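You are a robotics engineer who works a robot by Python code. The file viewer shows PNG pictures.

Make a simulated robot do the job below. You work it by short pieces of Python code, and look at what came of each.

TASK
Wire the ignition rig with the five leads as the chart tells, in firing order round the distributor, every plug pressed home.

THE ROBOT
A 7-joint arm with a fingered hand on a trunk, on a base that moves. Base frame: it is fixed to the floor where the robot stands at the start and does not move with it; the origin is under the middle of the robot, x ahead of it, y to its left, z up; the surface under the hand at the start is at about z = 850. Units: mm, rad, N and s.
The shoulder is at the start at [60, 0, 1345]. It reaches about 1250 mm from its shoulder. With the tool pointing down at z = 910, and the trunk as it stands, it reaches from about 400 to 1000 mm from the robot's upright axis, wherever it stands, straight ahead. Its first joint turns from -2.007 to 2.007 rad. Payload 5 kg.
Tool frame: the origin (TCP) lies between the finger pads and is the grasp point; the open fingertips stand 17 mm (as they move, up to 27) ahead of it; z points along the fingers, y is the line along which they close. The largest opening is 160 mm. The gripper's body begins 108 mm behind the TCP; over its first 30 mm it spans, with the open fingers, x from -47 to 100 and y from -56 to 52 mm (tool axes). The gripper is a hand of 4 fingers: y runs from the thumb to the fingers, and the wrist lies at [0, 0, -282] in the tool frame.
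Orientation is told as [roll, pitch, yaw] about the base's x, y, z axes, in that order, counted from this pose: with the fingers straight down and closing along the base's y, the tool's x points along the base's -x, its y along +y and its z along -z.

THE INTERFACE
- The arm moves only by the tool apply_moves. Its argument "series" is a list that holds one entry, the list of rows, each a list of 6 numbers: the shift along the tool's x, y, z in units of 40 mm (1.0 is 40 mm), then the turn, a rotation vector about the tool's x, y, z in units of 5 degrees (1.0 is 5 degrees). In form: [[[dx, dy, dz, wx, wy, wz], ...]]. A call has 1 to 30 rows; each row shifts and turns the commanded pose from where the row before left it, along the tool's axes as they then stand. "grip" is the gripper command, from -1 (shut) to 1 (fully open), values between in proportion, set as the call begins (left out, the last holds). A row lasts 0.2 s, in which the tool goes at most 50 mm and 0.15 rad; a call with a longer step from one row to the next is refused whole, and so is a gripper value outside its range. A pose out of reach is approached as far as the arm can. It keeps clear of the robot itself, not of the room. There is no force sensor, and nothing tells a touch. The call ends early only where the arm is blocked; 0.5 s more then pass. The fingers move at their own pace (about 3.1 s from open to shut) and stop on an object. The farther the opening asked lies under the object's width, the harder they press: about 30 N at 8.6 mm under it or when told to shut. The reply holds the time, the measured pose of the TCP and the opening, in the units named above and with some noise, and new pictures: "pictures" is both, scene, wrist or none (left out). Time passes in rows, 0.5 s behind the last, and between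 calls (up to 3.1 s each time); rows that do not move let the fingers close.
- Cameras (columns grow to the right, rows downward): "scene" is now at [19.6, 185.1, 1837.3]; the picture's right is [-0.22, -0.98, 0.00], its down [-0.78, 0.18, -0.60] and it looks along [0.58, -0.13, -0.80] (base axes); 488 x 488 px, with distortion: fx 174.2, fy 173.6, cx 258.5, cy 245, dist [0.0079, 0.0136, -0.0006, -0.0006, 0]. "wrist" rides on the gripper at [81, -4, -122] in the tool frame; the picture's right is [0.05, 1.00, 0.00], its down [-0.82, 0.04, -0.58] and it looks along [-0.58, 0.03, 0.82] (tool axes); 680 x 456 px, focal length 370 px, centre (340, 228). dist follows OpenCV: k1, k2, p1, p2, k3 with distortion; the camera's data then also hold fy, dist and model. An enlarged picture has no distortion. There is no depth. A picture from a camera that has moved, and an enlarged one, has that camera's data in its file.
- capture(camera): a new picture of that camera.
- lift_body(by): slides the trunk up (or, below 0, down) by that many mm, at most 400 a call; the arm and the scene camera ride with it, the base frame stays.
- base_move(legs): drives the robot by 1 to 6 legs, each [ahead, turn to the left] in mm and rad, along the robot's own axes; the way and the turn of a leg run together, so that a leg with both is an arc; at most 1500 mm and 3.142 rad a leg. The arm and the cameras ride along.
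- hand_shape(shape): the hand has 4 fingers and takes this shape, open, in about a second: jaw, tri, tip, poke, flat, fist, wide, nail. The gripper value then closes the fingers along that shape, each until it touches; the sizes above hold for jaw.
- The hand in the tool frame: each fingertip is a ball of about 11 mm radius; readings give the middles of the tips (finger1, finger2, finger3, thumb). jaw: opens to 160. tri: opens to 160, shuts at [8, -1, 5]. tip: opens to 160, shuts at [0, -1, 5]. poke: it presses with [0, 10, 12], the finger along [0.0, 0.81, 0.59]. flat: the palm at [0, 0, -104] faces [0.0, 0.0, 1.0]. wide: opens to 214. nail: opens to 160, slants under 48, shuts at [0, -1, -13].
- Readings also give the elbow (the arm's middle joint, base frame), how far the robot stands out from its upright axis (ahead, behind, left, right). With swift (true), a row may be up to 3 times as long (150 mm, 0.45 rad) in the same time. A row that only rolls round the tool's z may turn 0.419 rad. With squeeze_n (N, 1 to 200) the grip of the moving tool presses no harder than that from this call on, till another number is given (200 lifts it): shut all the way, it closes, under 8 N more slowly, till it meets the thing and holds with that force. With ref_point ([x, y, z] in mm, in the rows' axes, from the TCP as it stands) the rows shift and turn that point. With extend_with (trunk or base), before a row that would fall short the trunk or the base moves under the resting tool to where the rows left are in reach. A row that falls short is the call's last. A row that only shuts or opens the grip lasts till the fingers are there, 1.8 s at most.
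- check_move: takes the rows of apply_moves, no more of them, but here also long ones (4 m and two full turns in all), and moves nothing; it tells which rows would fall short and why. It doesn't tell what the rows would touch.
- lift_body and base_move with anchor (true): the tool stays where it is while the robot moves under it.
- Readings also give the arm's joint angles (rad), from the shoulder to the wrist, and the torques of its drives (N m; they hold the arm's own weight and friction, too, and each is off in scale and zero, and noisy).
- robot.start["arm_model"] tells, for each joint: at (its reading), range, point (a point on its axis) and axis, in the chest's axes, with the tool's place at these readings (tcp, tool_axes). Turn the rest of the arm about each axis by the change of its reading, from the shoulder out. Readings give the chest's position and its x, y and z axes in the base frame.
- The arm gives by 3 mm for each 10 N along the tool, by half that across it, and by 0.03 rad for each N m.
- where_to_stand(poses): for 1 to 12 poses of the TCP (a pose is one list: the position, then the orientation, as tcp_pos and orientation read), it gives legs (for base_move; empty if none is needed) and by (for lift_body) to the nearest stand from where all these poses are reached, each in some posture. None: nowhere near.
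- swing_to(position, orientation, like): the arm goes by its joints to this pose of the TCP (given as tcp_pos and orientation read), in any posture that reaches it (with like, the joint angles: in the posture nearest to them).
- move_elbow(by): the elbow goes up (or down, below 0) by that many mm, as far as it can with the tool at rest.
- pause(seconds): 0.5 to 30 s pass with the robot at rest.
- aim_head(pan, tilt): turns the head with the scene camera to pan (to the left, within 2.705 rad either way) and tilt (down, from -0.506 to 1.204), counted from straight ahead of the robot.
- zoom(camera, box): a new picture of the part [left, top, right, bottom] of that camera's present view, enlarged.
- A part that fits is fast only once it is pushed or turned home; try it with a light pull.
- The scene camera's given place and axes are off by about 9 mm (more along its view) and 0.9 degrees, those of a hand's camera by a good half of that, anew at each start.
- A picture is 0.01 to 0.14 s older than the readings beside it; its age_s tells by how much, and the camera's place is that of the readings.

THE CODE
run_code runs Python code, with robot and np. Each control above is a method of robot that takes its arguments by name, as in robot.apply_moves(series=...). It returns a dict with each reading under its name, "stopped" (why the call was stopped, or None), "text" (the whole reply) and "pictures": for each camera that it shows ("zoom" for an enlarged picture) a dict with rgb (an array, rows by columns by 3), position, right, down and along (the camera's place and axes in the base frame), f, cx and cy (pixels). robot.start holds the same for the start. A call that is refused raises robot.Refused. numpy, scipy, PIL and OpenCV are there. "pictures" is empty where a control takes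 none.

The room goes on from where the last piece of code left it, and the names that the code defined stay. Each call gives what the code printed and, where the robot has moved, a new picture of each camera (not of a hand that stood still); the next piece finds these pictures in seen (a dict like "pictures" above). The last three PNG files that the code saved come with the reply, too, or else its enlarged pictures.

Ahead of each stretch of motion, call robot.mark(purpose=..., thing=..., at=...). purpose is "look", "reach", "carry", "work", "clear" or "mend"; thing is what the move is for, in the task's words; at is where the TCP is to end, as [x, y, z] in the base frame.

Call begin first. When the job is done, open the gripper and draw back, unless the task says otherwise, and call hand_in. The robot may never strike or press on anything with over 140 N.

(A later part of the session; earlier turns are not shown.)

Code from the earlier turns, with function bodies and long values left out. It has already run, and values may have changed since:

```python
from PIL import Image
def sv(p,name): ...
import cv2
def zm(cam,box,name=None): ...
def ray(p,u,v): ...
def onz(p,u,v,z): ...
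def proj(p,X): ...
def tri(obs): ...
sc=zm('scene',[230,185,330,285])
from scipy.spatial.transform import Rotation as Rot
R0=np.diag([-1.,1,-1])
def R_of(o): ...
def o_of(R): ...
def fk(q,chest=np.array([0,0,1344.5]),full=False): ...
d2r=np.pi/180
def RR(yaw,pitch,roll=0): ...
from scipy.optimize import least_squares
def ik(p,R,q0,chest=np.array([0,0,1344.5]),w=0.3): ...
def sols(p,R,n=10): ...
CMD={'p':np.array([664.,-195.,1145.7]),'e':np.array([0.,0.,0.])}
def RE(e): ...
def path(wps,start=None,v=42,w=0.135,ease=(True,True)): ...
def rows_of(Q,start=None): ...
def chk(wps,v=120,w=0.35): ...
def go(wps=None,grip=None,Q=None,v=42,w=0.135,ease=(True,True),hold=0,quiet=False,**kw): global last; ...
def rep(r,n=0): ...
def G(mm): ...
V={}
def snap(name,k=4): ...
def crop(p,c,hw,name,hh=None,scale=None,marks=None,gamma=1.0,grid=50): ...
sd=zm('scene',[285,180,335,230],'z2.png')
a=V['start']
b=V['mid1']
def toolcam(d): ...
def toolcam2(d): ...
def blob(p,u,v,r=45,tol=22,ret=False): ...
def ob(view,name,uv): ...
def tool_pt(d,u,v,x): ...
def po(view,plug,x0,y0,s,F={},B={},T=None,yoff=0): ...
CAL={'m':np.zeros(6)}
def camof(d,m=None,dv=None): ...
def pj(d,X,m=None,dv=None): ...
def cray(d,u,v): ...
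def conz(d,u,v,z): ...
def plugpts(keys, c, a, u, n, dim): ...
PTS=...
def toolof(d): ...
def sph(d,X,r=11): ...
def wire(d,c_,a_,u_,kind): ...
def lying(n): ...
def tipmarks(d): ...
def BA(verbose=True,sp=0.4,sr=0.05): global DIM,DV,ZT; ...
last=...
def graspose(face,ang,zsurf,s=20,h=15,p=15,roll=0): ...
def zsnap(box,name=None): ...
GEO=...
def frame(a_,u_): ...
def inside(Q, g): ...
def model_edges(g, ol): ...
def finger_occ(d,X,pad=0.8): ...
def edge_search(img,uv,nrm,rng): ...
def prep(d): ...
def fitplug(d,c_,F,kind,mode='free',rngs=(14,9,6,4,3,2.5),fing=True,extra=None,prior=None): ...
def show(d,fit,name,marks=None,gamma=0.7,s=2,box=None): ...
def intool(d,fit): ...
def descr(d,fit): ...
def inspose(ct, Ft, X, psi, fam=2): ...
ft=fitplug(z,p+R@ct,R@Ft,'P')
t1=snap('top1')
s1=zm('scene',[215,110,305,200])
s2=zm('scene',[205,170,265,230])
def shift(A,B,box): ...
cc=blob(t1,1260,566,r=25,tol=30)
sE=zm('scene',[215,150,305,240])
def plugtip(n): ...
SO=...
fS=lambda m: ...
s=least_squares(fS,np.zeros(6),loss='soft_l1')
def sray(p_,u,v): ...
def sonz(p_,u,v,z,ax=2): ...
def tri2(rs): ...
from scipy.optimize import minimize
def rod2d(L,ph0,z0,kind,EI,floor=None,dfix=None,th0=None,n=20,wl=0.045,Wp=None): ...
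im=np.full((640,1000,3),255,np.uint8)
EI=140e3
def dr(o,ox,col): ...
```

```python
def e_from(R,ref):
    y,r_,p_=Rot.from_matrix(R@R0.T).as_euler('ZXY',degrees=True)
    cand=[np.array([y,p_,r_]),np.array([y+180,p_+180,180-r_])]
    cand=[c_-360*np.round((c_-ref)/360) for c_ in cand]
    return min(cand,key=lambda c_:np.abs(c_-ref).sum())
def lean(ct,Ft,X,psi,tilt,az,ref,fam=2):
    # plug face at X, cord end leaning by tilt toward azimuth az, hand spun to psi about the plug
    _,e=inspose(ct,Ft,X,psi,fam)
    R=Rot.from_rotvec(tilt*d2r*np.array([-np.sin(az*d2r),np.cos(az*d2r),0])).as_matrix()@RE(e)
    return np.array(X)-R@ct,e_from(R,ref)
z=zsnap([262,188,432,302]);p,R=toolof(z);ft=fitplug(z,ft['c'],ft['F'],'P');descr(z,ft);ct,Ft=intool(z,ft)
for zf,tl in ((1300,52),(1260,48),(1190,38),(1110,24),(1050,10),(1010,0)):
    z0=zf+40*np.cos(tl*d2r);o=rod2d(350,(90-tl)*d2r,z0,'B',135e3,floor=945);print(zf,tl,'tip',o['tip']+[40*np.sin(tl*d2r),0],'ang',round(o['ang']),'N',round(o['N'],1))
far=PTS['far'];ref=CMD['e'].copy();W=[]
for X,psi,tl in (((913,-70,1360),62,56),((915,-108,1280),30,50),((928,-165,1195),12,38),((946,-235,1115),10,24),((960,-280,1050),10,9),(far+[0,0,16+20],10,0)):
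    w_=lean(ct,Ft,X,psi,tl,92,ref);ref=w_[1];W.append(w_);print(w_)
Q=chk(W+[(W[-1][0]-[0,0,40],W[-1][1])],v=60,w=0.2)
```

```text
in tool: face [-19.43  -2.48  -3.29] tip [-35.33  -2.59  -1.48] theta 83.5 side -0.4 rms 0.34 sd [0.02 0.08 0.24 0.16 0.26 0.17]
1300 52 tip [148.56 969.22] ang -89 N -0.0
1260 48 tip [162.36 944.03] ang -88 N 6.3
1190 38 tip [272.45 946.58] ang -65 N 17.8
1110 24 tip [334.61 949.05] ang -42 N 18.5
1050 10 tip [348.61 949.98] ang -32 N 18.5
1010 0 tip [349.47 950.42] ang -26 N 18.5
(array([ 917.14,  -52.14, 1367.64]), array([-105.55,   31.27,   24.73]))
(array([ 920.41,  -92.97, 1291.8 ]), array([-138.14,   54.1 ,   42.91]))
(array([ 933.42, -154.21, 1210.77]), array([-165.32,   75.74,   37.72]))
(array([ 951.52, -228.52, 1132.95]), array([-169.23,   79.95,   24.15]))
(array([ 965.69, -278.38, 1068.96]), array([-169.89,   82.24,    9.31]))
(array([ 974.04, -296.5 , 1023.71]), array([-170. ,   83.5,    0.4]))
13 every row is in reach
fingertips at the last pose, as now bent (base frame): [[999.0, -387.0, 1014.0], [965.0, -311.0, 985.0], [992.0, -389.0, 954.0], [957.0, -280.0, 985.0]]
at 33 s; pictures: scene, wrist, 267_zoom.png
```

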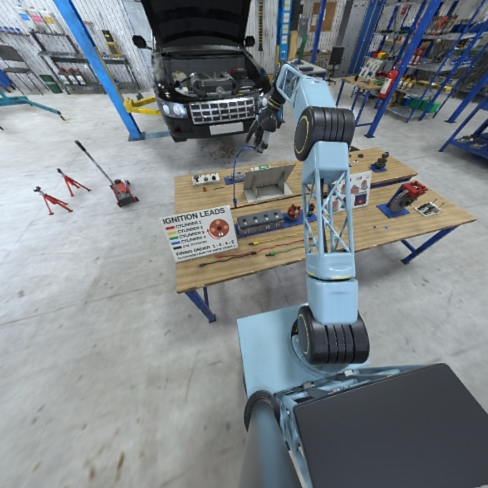

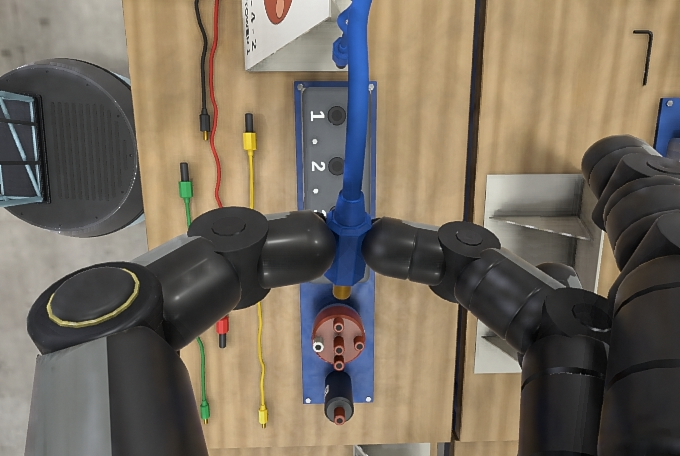

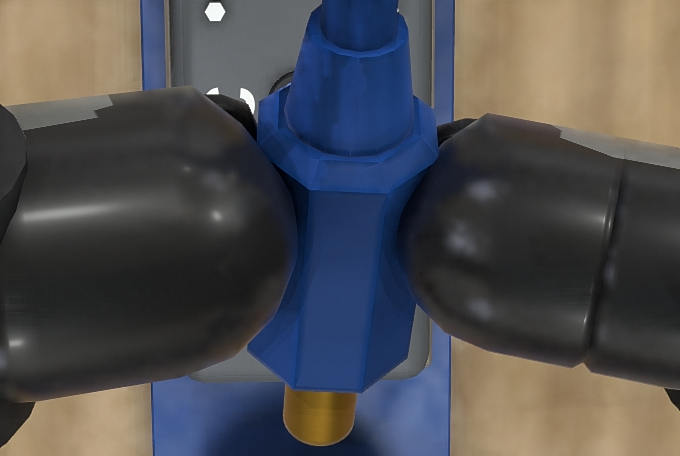

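```python
ref=CMD['e'].copy();W=[]
for X,psi,tl in (((913,-70,1365),58,56),((915,-98,1292),18,50)):
    w_=lean(ct,Ft,X,psi,tl,92,ref);ref=w_[1];W.append(w_)
go(W,v=26,w=0.12)
s1=zm('scene',[215,140,315,240],'z1.png')
z=zsnap([262,188,432,302]);p,R=toolof(z);ft=fitplug(z,p+R@ct,R@Ft,'P');descr(z,ft);show(z,ft,'z2.png',s=1)
s2=zm('scene',[230,190,270,230],'z3.png')
```

```text
rows 13 t 37.2 tcp [919.8, -84.9, 1304.7] err [-0.61 -1.13 -0.05] rot [-0.1  -0.08 -0.06] w 5.5 
 q [1.122, 1.311, 1.457, 1.965, 0.407, -0.665, -0.92] tq [0.52, -43.29, 16.23, -5.61, -1.0, 0.01, -0.15] 
 tips [0.0, 11.3, -12.0] [-0.6, -20.2, -13.3] chest [0.7, 0.0, 1344.2]
in tool: face [-25.4   -3.79   2.68] tip [-41.34  -4.79   3.64] theta 86.6 side -3.6 rms 0.67 sd [0.47 0.38 0.46 0.14 0.59 0.59]
at 40 s; pictures: scene, wrist, z1.png, z2.png, z3.png
```

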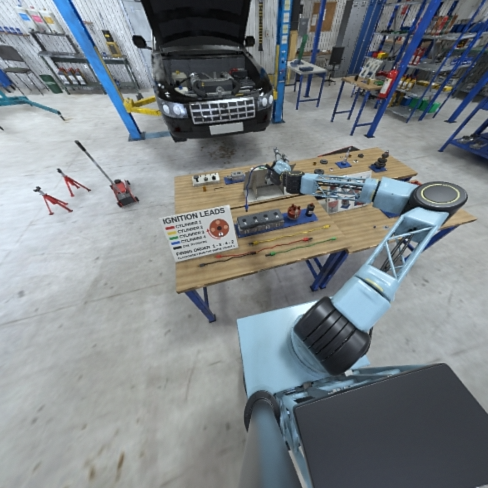

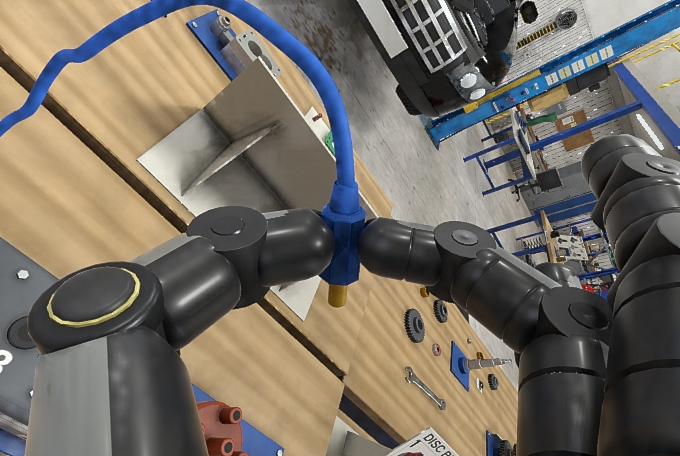

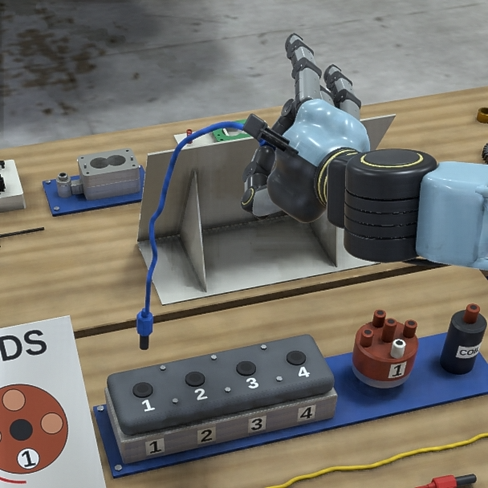

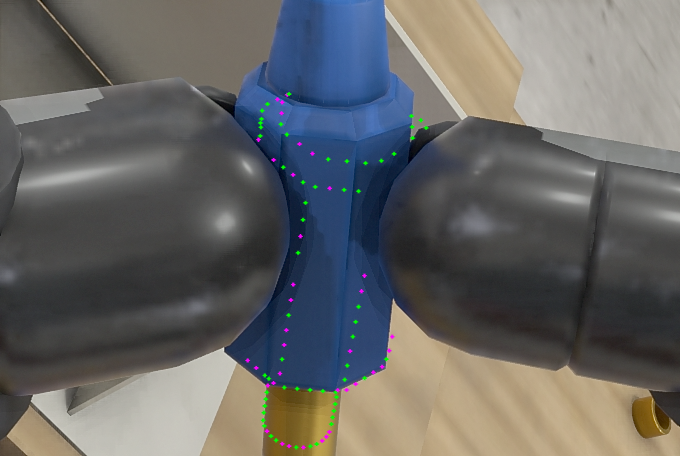

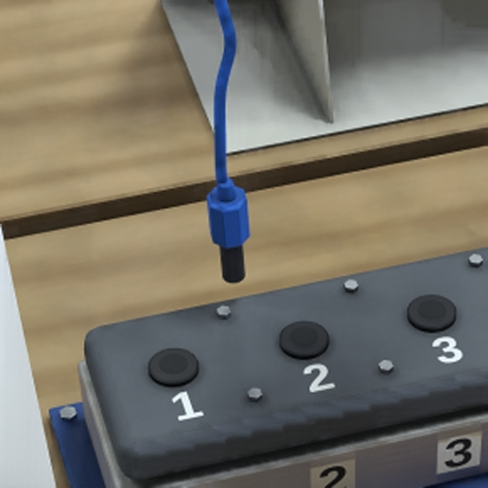

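```python
def handfit(z,kind,ths=(70,80,90,100,110),spins=(-15,0,15),sides=(0,),fam=2,s0=20,dz=(8,)):
    p,R=toolof(z);best=None;sg=-1 if fam==2 else 1
    mid=(z['tips'][1]+z['tips'][3])/2+[0,1,0]
    for th in ths:
      for sp in spins:
        for sd_ in sides:
          for dz_ in dz:
            a_=np.array([sg*np.sin(th*d2r),np.sin(sd_*d2r),np.cos(th*d2r)]);F=frame(a_,np.array([0,0,-1.]));c_=mid+F[:,2]*s0-F[:,0]*dz_
            F=F@Rot.from_euler('z',sp*d2r).as_matrix()
            try: ft=fitplug(z,p+R@c_,R@F,kind,rngs=(24,18,12,9,6,4,3,2.5))
            except Exception as ex: continue
            sc_=float((ft['w']*(np.abs(ft['r'])<1.0)).sum())
            if best is None or sc_>best[0]: best=(sc_,ft)
    return best[1]
z=zsnap([255,170,465,310]);ft=handfit(z,'P',ths=(90,100,110));descr(z,ft);show(z,ft,'z1.png',marks=tipmarks(z));print(intool(z,ft)[1],ft['F'][:,2])
t2=snap('top2');s1=zm('scene',[215,140,315,240],'z3.png')
Image.fromarray(t2['rgb']).resize((1360,912)).save('z2.png')
```

```text
in tool: face [-19.75  -4.44  -4.84] tip [-35.58  -4.65  -7.18] theta 98.4 side -0.7 rms 0.34 sd [0.2  0.15 0.19 0.12 0.4  0.29]
[[ 0.15  0.   -0.99]
 [-0.09 -1.   -0.01]
 [-0.99  0.09 -0.15]] [-0.22 -0.79 -0.57]
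at 40 s; pictures: z1.png, z3.png, z2.png
```

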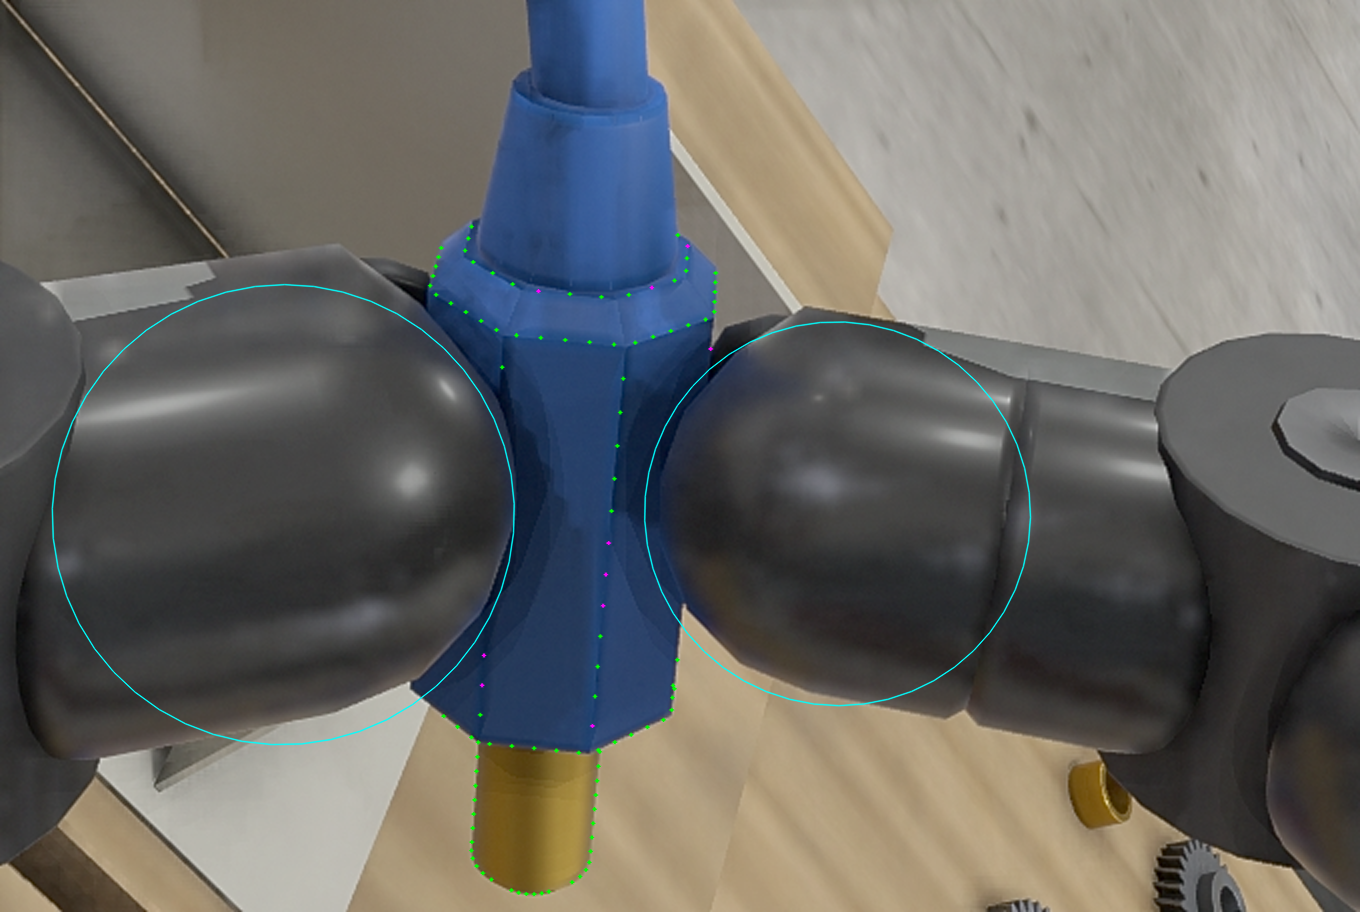

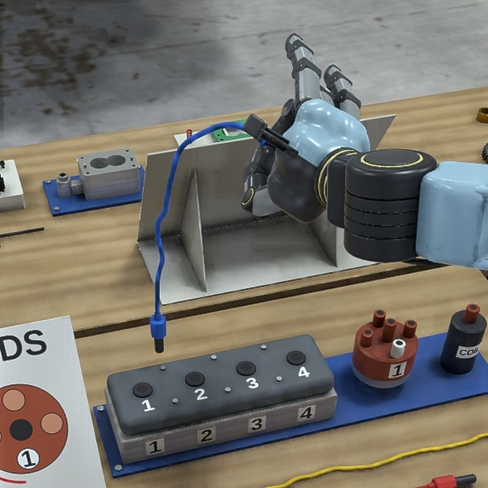

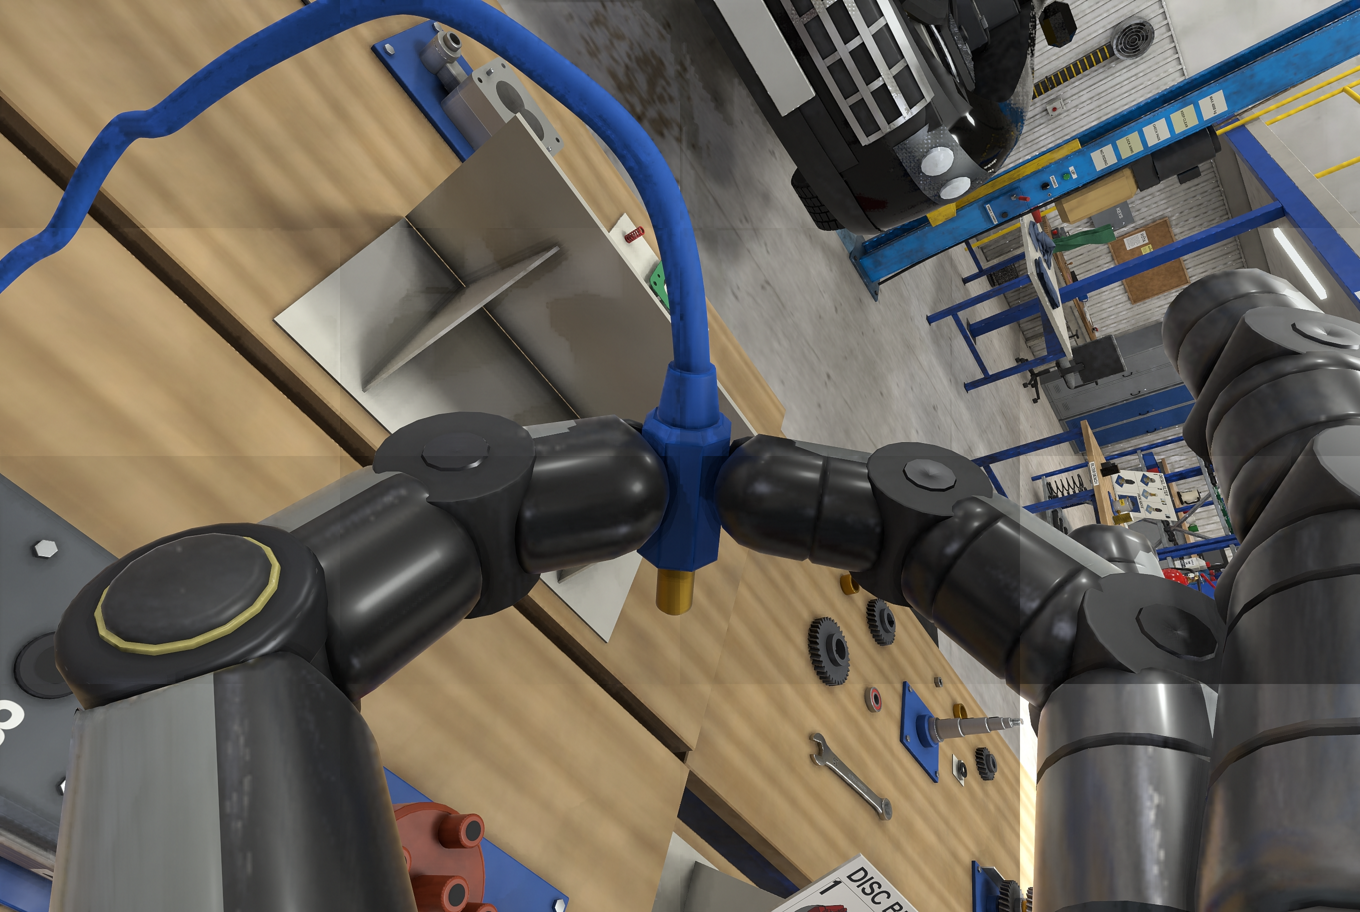

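```python
scur=np.array([(245,126),(225,125),(205,131),(190,140),(178,152),(174,175),(168,198),(161,220),(158,245),(160,275),(158,300),(158,316),(159,351)],float)
def dens(Pn,n=200):
    t=np.r_[0,np.cumsum(np.linalg.norm(np.diff(Pn,axis=0),axis=1))];s_=np.linspace(0,t[-1],n);return np.c_[np.interp(s_,t,Pn[:,0]),np.interp(s_,t,Pn[:,1])]
for uv in [(660,200),(540,70),(390,0),(250,55),(140,125),(55,235),(3,278)]:
    rw=cray(t2,2*uv[0],2*uv[1]);res=[tri2([rw,sray(s1,*q)]) for q in dens(scur)];i=int(np.argmin([r_[1][0] for r_ in res]));print(uv,res[i],dens(scur)[i])
for zz in (950,965,980,995): print(sonz(s1,152,350,zz))
print(ft['c'])
```

```text
(660, 200) (array([1004.08,  -47.11, 1284.87]), [0.1, 0.1]) [220.19 126.44]
(540, 70) (array([ 964.26,   -7.54, 1298.53]), [0.2, 0.2]) [195.93 136.44]
(390, 0) (array([ 953.38,   17.85, 1285.32]), [0.1, 0.1]) [177.56 154.52]
(250, 55) (array([ 944.35,   27.48, 1255.82]), [0.2, 0.2]) [172.22 181.81]
(140, 125) (array([ 954.08,   41.03, 1203.02]), [0.2, 0.2]) [162.1  216.53]
(55, 235) (array([ 962.86,   47.61, 1125.76]), [0.1, 0.1]) [159.23 263.45]
(3, 278) (array([ 956.86,   50.35, 1096.03]), [0.2, 0.2]) [159.26 284.27]
[988.51  64.11 950.  ]
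[972.17  66.23 965.  ]
[955.83  68.34 980.  ]
[939.49  70.45 995.  ]
[ 912.37  -97.49 1290.73]
at 40 s; pictures: none, as the robot has not moved
```

```python
ct,Ft=intool(z,ft)
ref=CMD['e'].copy();WA=[];WB=[]
for X,psi,tl,az in (((922,-102,1288),14,50,97),((925,-118,1255),12,47,97)):
    w_=lean(ct,Ft,X,psi,tl,az,ref);ref=w_[1];WA.append(w_)
for X,psi,tl,az in (((938,-195,1190),10,37,98),((953,-260,1112),10,23,98),((963,-287,1050),10,9,99),(far+[0,0,16+20],10,0,99)):
    w_=lean(ct,Ft,X,psi,tl,az,ref);ref=w_[1];WB.append(w_)
print(WA,WB[-1])
Q=chk(WA+WB,v=60,w=0.2)
QA=path(WA,v=10,w=0.05,ease=(True,False))
QB=path(WB,start={'p':QA[-1][:3],'e':QA[-1][3:]},v=28,w=0.1,ease=(False,True))
go(Q=np.vstack([QA,QB]))
s1=zm('scene',[220,160,320,260],'z1.png')
z=zsnap([235,180,475,340],'far_h');ft=handfit(z,'P',ths=(85,98,110));descr(z,ft);print('plug',ft['c'],ft['F'][:,2],ft['tip'])
show(z,ft,'z2.png',marks=[pj(z,PTS[n]) for n in ('far','centre','left','right','near')])
```

```text
[(array([ 922.78,  -88.77, 1304.05]), array([-162.02,   90.02,   50.23])), (array([ 925.76, -105.69, 1271.77]), array([-165.59,   93.  ,   47.51]))] (array([ 970.84, -298.92, 1025.06]), array([-170.  ,   98.41,    0.75]))
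8 every row is in reach
fingertips at the last pose, as now bent (base frame): [[988.0, -391.0, 1057.0], [961.0, -313.0, 1024.0], [996.0, -390.0, 998.0], [955.0, -281.0, 1023.0]]
rows 25 t 48.6 tcp [971.0, -299.1, 1025.9] err [ 0.16 -0.18  0.84] rot [-0.14  0.08  0.11] w 4.8 
 q [0.983, 1.606, 0.78, 1.319, -1.257, -0.918, 1.473] tq [-0.82, -52.45, 11.51, -5.04, -0.21, -2.79, -0.25] 
 tips [-0.9, 12.3, -11.7] [-0.7, -19.3, -13.5] chest [-0.3, -0.6, 1349.6]
in tool: face [-19.44  -3.71  -4.83] tip [-35.27  -3.78  -7.16] theta 98.4 side -0.3 rms 0.25 sd [0.26 0.04 0.19 0.07 0.2  0.43]
plug [ 968.78 -296.76 1007.1 ] [-0.   -0.01 -1.  ] [ 968.77 -296.95  991.1 ]
at 49 s; pictures: scene, wrist, z1.png, z2.png
```

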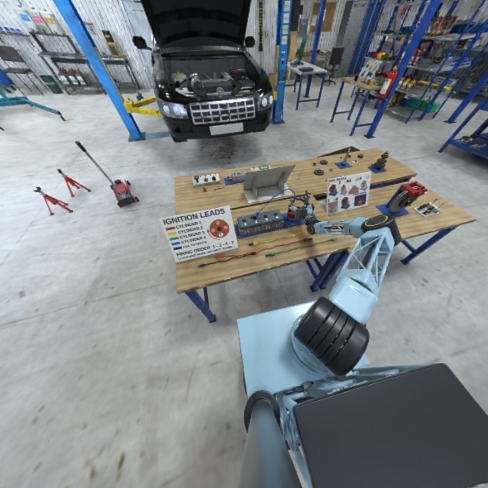

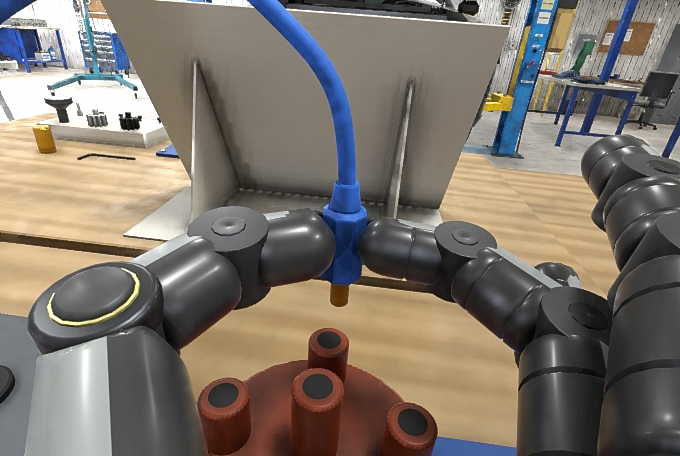

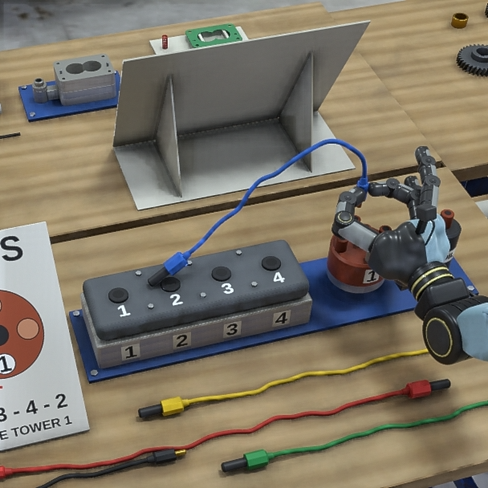

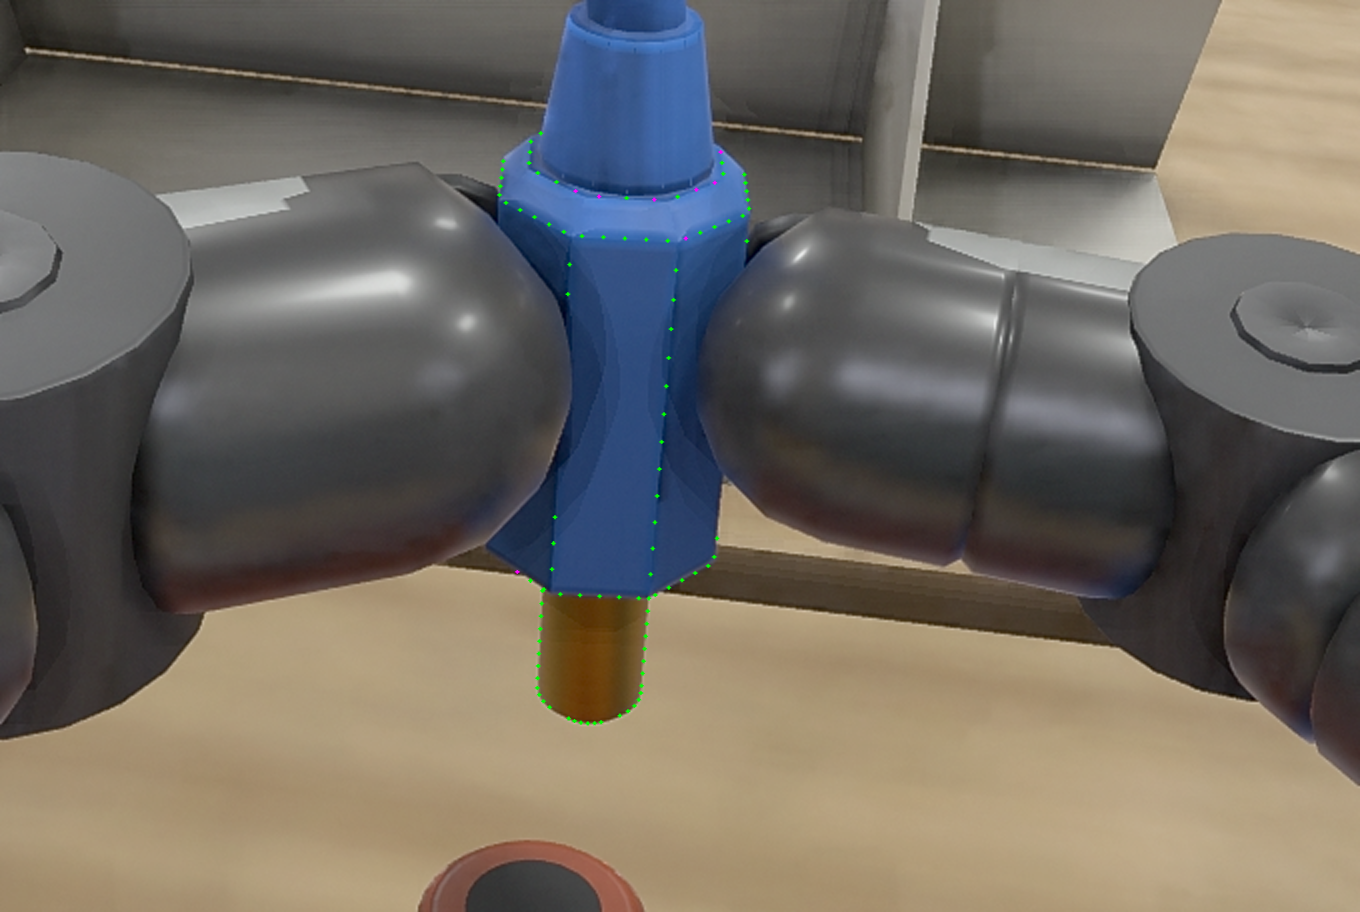

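```python
def fitholes(d,names,r=5.0,rngs=(22,12,7,4,3),occ=None,sp=1.5,sr=0.1,fitr=False,t0=None):
    img=prep(d);t=np.arange(0,360,7.5)*d2r;U=np.c_[np.cos(t),np.sin(t),0*t];T=np.c_[-np.sin(t),np.cos(t),0*t]
    rr={n:(r[n] if isinstance(r,dict) else r) for n in names}
    x=np.zeros(7);o,_=camof(d)
    if t0 is not None:x[:3]=t0
    Cn=np.vstack([np.tile(PTS[n],(len(t),1)) for n in names]);Un=np.vstack([U]*len(names));Tn=np.vstack([T]*len(names));Rn=np.repeat([rr[n] for n in names],len(t))
    cen=Cn.mean(0)
    def X_(x,C_=Cn): return cen+x[:3]+(C_-cen)@Rot.from_rotvec(x[3:6]*d2r).as_matrix().T
    def P_(x): return X_(x,Cn+Un*(Rn+x[6])[:,None])
    for rng in rngs:
        X=P_(x);uv=pj(d,X);tg=pj(d,X+Tn*0.1)-uv;tg/=np.linalg.norm(tg,axis=1)[:,None];nrm=np.c_[-tg[:,1],tg[:,0]]
        ok=(uv[:,0]>4)&(uv[:,1]>4)&(uv[:,0]<img.shape[1]-4)&(uv[:,1]<img.shape[0]-4)&~finger_occ(d,X)
        if occ is not None:
            Q_=(X-occ['c'])@occ['F'];w_=(o-occ['c'])@occ['F']-Q_;w_/=np.linalg.norm(w_,axis=1)[:,None];g=dict(GEO[occ['kind']]);g['r']+=0.6;g['Ls']+=0.6
            ok&=~inside(Q_[:,None,:]+w_[:,None,:]*np.arange(0,70,0.5)[None,:,None],g).any(1)
        off,st=edge_search(img,uv,nrm,rng);tgt=uv+nrm*off[:,None];w=ok*np.clip(st/np.median(st[ok]),0,1)
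        f=lambda x:np.r_[((pj(d,P_(x))-tgt)*nrm).sum(1)*w,x[:3]/sp*0.7,x[3:6]/sr*0.7,x[6]*(0.1 if fitr else 300)]
        s=least_squares(f,x,loss='cauchy',f_scale=max(0.7,rng/5));x=s.x
    res=((pj(d,P_(x))-tgt)*nrm).sum(1)
    return dict(x=x,pos={n:X_(x,np.array(PTS[n])) for n in names},uv=pj(d,P_(x))[ok],r=res[ok],rms=float(np.sqrt(np.median(res[ok]**2))))
z=zsnap([180,255,470,449.5],'far_h2');hf=fitholes(z,['far','centre','left','right'],fitr=True);print(hf['x'],hf['rms'],hf['pos'])
ft_=fitplug(V['far_h'],ft['c'],ft['F'],'P')
print('tip - hole',ft['tip']-hf['pos']['far'],'axis',ft['F'][:,2])
show(z,hf,'z1.png')
```

```text
[ 0.18  1.14  0.82 -0.01  0.02  0.12  0.62] 0.21917345057685383 {'far': array([ 968.42, -293.94,  969.57]), 'centre': array([ 932.41, -296.14,  981.53]), 'left': array([ 930.23, -260.08,  969.53]), 'right': array([ 934.59, -332.2 ,  969.47])}
tip - hole [ 0.35 -3.01 21.53] axis [-0.   -0.01 -1.  ]
at 49 s; pictures: z1.png
```

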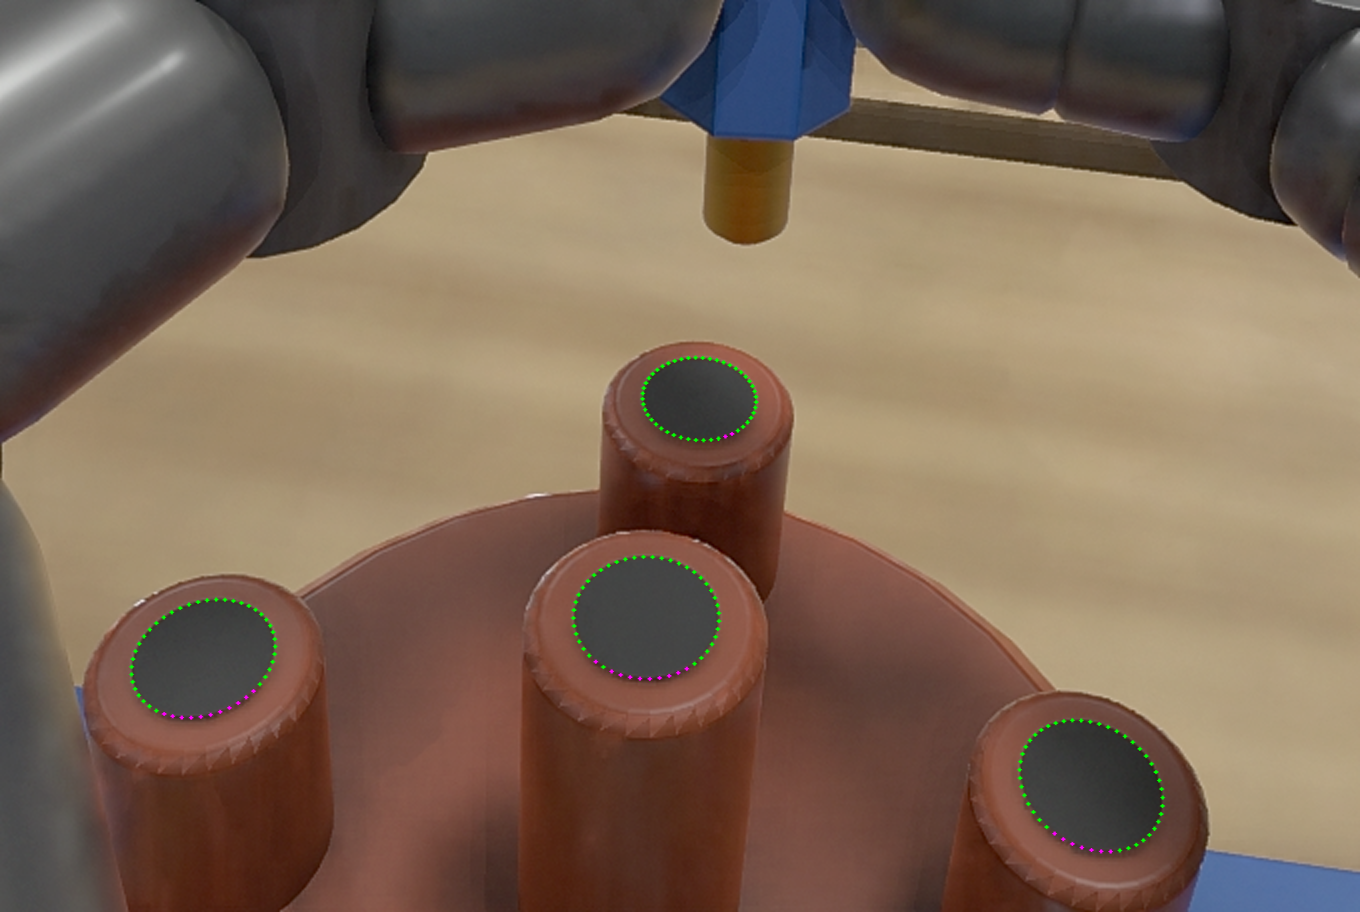

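```python
def force(r,ref):
    q=np.array(r['joint angles']);p_,R_,pts,axs=fk(q,np.array(r['chest position']),True)
    J=np.cross(axs,(p_-pts)/1000);dt=np.array(r['joint torques'])-np.array(ref['joint torques'])
    w=np.array([1,0.7,1,1.5,3,3,3]);return -np.linalg.lstsq(J*w[:,None],dt*w,rcond=None)[0]
off=ft['tip']-hf['pos']['far'];P0=CMD['p'].copy();E0=CMD['e'].copy();ref0=last
robot.mark(purpose='work',thing='blue lead, pin plug into the far distributor tower',at=(P0-off-[0,0,16]).tolist())
go([(P0-off+[0,0,6],E0),(P0-off-[0,0,7],E0)],v=8)
print('F',force(last,ref0))
def measure(hole,kind,others=(),r=5.6,init=None,box=[215,200,485,381],name='z1.png',t0=None,occl=True):
    z=zsnap(box);p,R=toolof(z)
    f1=fitplug(z,p+R@init[0],R@init[1],kind,rngs=(12,8,5,3,2.5));descr(z,f1)
    h=fitholes(z,[hole]*occl+list(others),r=r,occ=f1,rngs=(16,10,6,4,3),t0=t0)
    hp=PTS[hole]+h['x'][:3]
    print('rig shift',h['x'][:6],'rms %.2f'%h['rms'],'| tip-hole',f1['tip']-hp,'face-hole',f1['c']-hp,'axis',np.round(f1['F'][:,2],3))
    show(z,[f1,h],name);return z,f1,hp
z,ft,hp=measure('far','P',('centre','left','right'),init=(ct,Ft),box=[200,200,470,381],occl=False)
```

```text
rows 6 t 50.2 tcp [970.5, -296.3, 1000.3] err [ 0.02 -0.39  3.77] rot [ 0.21  0.   -0.04] w 4.7 
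 q [0.963, 1.648, 0.763, 1.278, -1.269, -0.942, 1.485] tq [-3.11, -46.88, 9.56, -4.13, -0.32, -1.09, -0.22] 
 tips [-0.9, 12.3, -11.7] [-0.7, -19.3, -13.5] chest [-0.6, -0.6, 1349.7]
F [-3.5  -1.37  5.85]
in tool: face [-19.65  -3.36  -5.25] tip [-35.32  -3.4   -8.51] theta 101.8 side -0.2 rms 0.62 sd [0.34 0.06 0.26 0.12 0.39 0.55]
rig shift [-0.38  1.    0.78  0.11  0.14  0.1 ] rms 0.06 | tip-hole [-1.82 -0.11 -5.85] face-hole [-0.92  0.16 10.12] axis [-0.06 -0.02 -1.  ]
at 50 s; pictures: scene, wrist, z1.png
```

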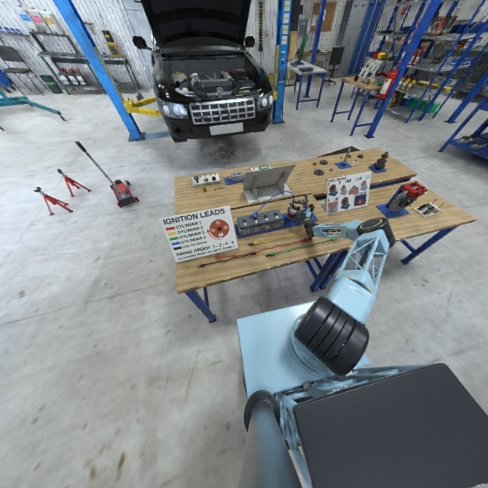

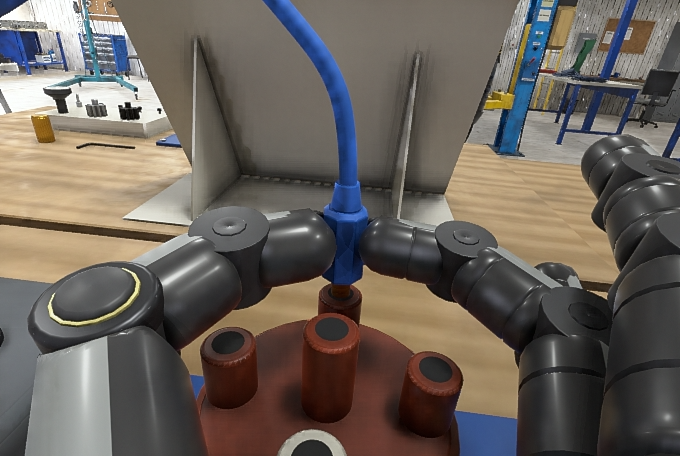

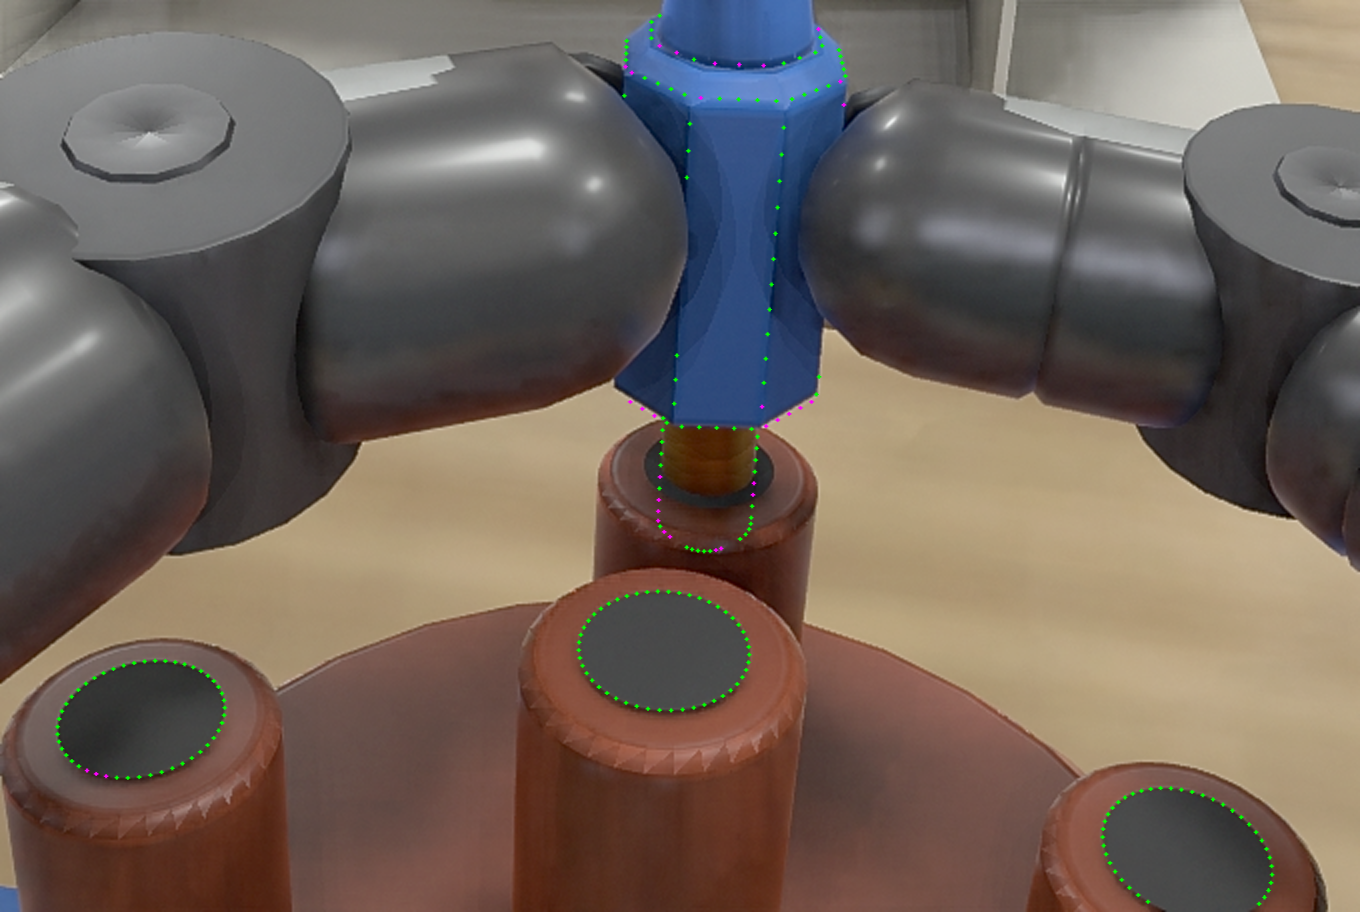

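```python
CLIP={'z':None}
_fo=finger_occ
def finger_occ(d,X,pad=0.8):
    m=_fo(d,X,pad)
    if CLIP['z'] is not None: m=m|(X[:,2]<CLIP['z'])
    return m
def measure(hole,kind,others=(),r=5.6,init=None,box=[200,200,470,381],name='z1.png',t0=None,occl=True,rngs=(12,8,5,3,2.5),sp=1.5):
    z=zsnap(box);p,R=toolof(z)
    f0=dict(c=p+R@init[0],F=R@init[1],kind=kind)
    h=fitholes(z,[hole]*occl+list(others),r=r,occ=f0,rngs=(16,10,6,4,3),t0=t0,sp=sp)
    hp=PTS[hole]+h['x'][:3]
    CLIP['z']=hp[2]+0.8
    try: f1=fitplug(z,f0['c'],f0['F'],kind,rngs=rngs)
    finally: CLIP['z']=None
    descr(z,f1)
    print('rig shift',h['x'][:6],'rms %.2f'%h['rms'],'| tip-hole',f1['tip']-hp,'face-hole',f1['c']-hp,'axis',np.round(f1['F'][:,2],3),'tool-cmd',p-CMD['p'])
    show(z,[f1,h],name);return z,f1,hp
z,ft,hp=measure('far','P',('centre','left','right'),init=intool(V['far_h'],ft_),occl=False)
```

```text
in tool: face [-19.36  -3.32  -4.76] tip [-35.19  -3.32  -7.08] theta 98.4 side 0.0 rms 0.25 sd [0.31 0.05 0.24 0.12 0.41 0.49]
rig shift [-0.38  1.    0.78  0.1   0.14  0.1 ] rms 0.07 | tip-hole [-0.43  0.06 -5.52] face-hole [-0.47  0.21 10.48] axis [ 0.   -0.01 -1.  ] tool-cmd [-0.69 -0.78  3.36]
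at 50 s; pictures: z1.png
```

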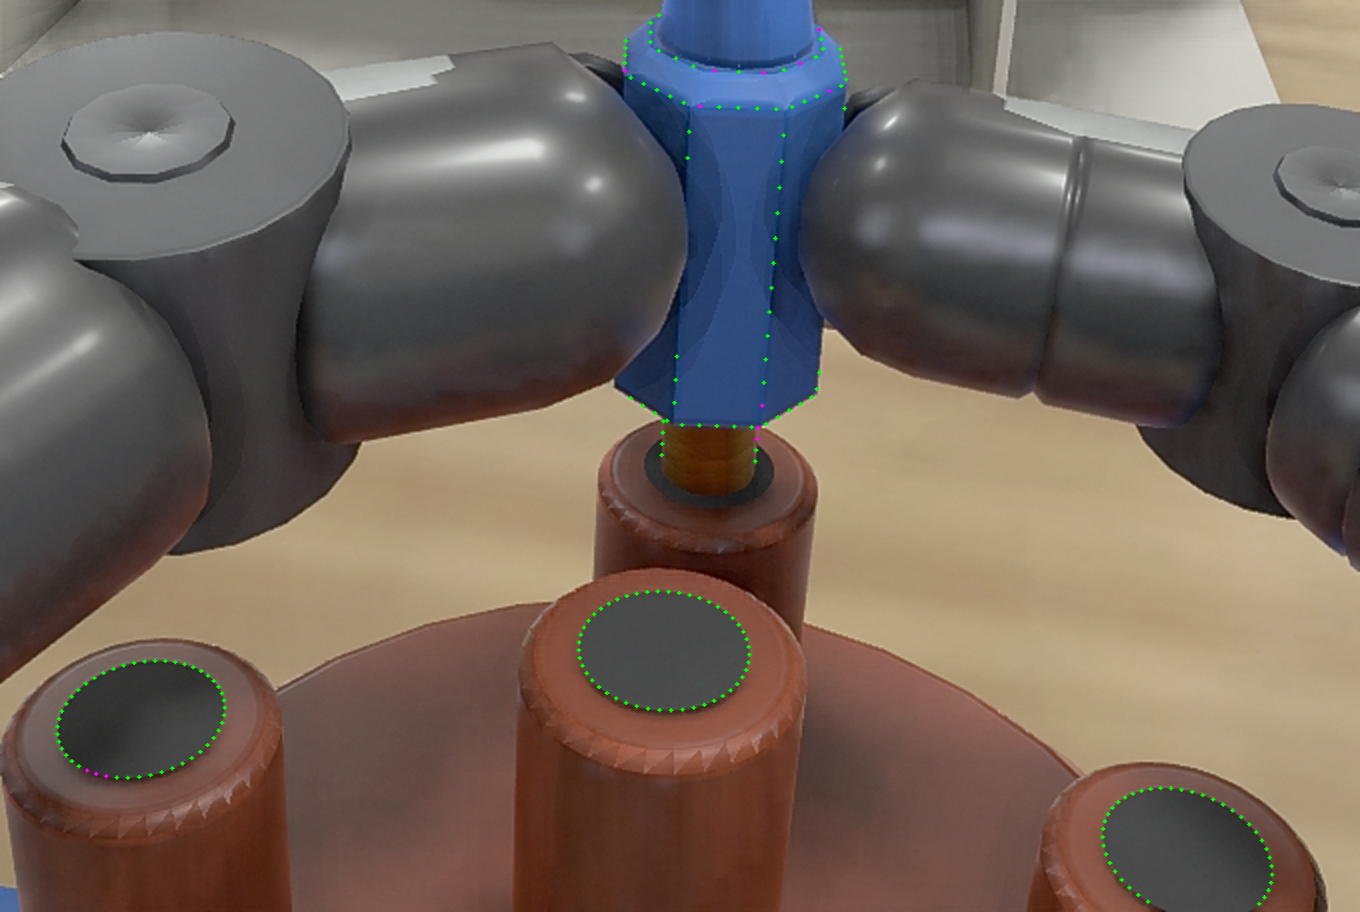

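```python
ct,Ft=intool(z,ft)
piv=np.array([0,-3.4,-2.]);P1=CMD['p'].copy();E1=CMD['e'].copy();E2=E1+[0,-11,0]
P2=P1+RE(E1)@piv-RE(E2)@piv+[0.8,0,-6]
go([(P2,E2)],v=6,w=0.05)
print('F',force(last,ref0))
p,R=toolof(zsnap([200,200,470,381]))
z,ft,hp=measure('far','P',('centre','left','right'),init=(R.T@(PTS['far']+[-0.4,1,6]-p),R.T@ft['F']),occl=False,rngs=(24,16,12,8,5,3,2.5))
```

```text
rows 6 t 51.7 tcp [972.2, -296.8, 994.2] err [ 0.9  -0.88  4.05] rot [ 0.25 -0.27  0.19] w 4.2 
 q [0.965, 1.55, 0.737, 1.361, -1.169, -0.77, 1.461] tq [0.25, -43.22, 7.21, -5.27, -0.02, -0.67, -0.26] 
 tips [-1.0, 13.0, -10.9] [-0.7, -19.3, -13.5] chest [-0.7, -0.4, 1349.7]
F [-1.86  1.51  8.68]
in tool: face [-18.    -3.18  -1.78] tip [-34.    -3.2   -1.78] theta 90.0 side -0.1 rms 0.28 sd [0.3  0.1  0.32 0.23 0.37 0.62]
rig shift [ 0.04  2.03  0.77  0.1  -0.03  0.12] rms 0.16 | tip-hole [ -0.98   0.04 -10.45] face-hole [-0.35  0.28  5.54] axis [-0.04 -0.01 -1.  ] tool-cmd [-0.36  0.58  2.85]
at 52 s; pictures: scene, wrist, z1.png
```

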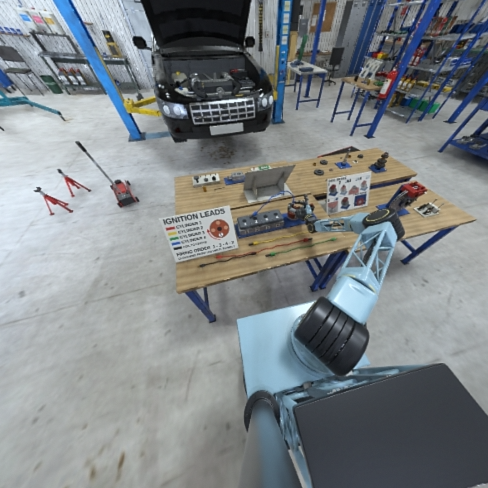

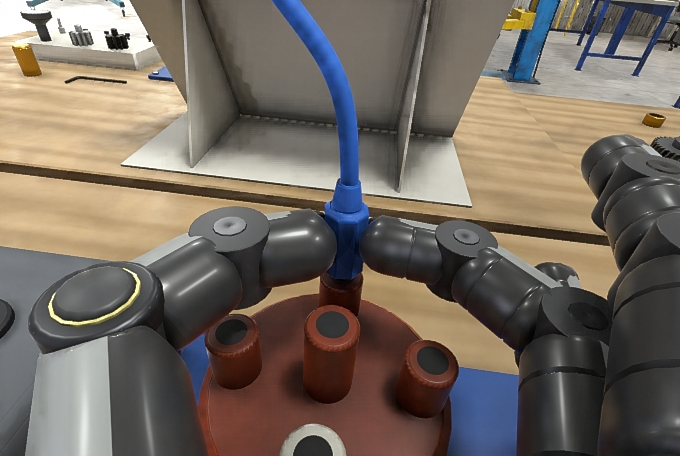

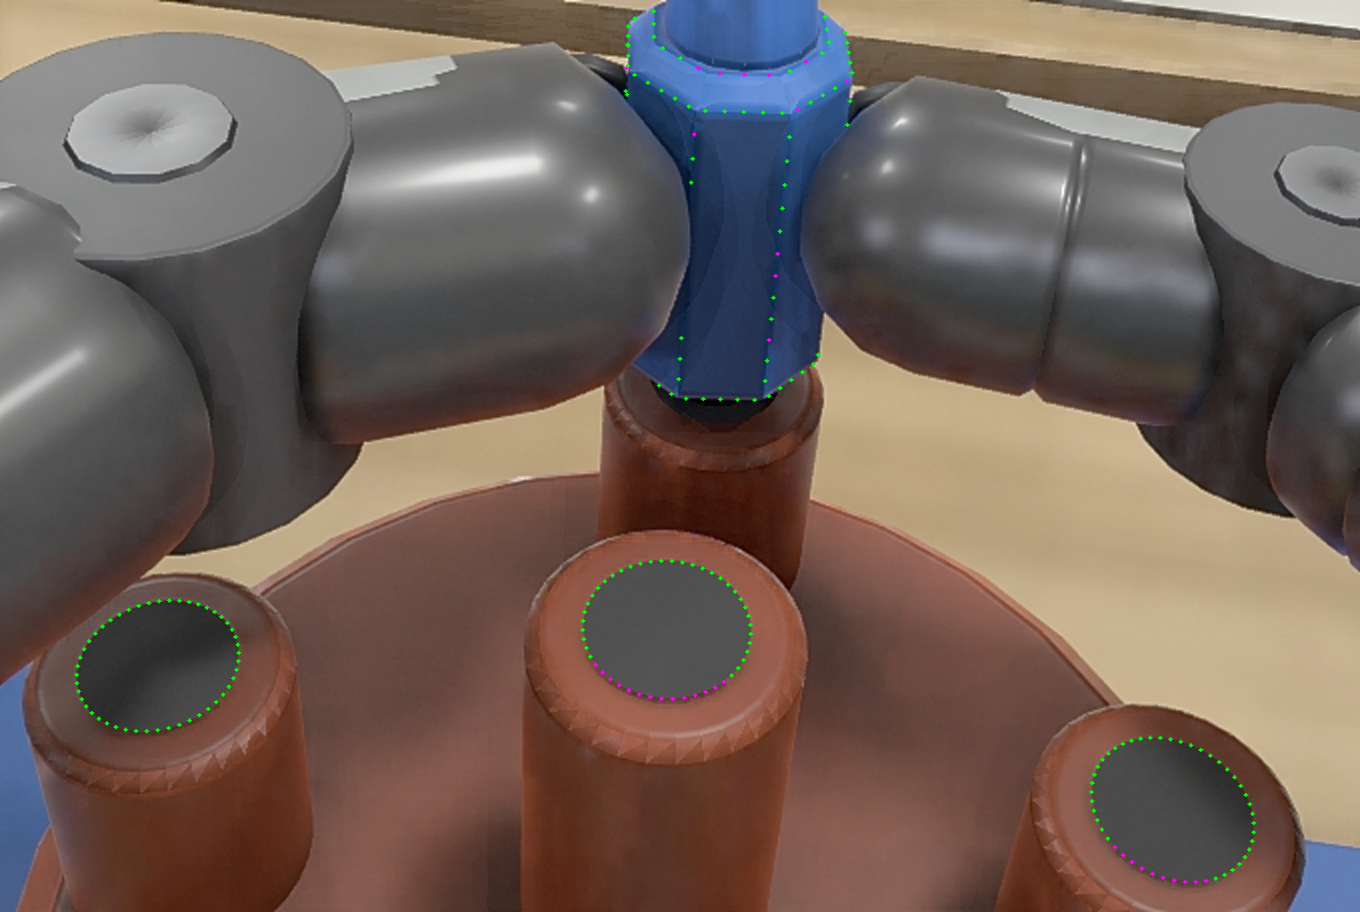

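```python
ct,Ft=intool(z,ft)
go([(CMD['p']+[0.2,0,-8.5],CMD['e'])],v=4,hold=1)
print('F',force(last,ref0))
z,ft,hp=measure('far','P',('centre','left','right'),init=(ct,Ft),occl=False,rngs=(20,14,8,5,3,2.5))
s1=zm('scene',[275,190,315,230],'z2.png')
```

```text
rows 5 t 53.1 tcp [971.1, -295.9, 986.8] err [-0.4   0.02  5.15] rot [ 0.29 -0.19  0.19] w 4.1 
 q [0.962, 1.559, 0.731, 1.353, -1.175, -0.773, 1.464] tq [-0.38, -43.75, 7.16, -4.77, 0.03, 0.95, -0.37] 
 tips [-1.0, 13.0, -10.9] [-0.7, -19.3, -13.5] chest [0.1, -1.5, 1349.6]
F [-5.97  1.27 12.69]
in tool: face [-14.79  -2.83  -1.43] tip [-30.78  -2.77  -1.31] theta 89.6 side 0.2 rms 0.43 sd [0.51 0.13 0.55 0.28 0.56 0.78]
rig shift [ 1.46  1.34 -2.11 -5.52 -3.9  -2.67] rms 1.10 | tip-hole [ -3.28   0.52 -11.8 ] face-hole [-2.77  0.79  4.19] axis [-0.03 -0.02 -1.  ] tool-cmd [-2.07  0.6   3.92]
at 53 s; pictures: scene, wrist, z1.png, z2.png
```

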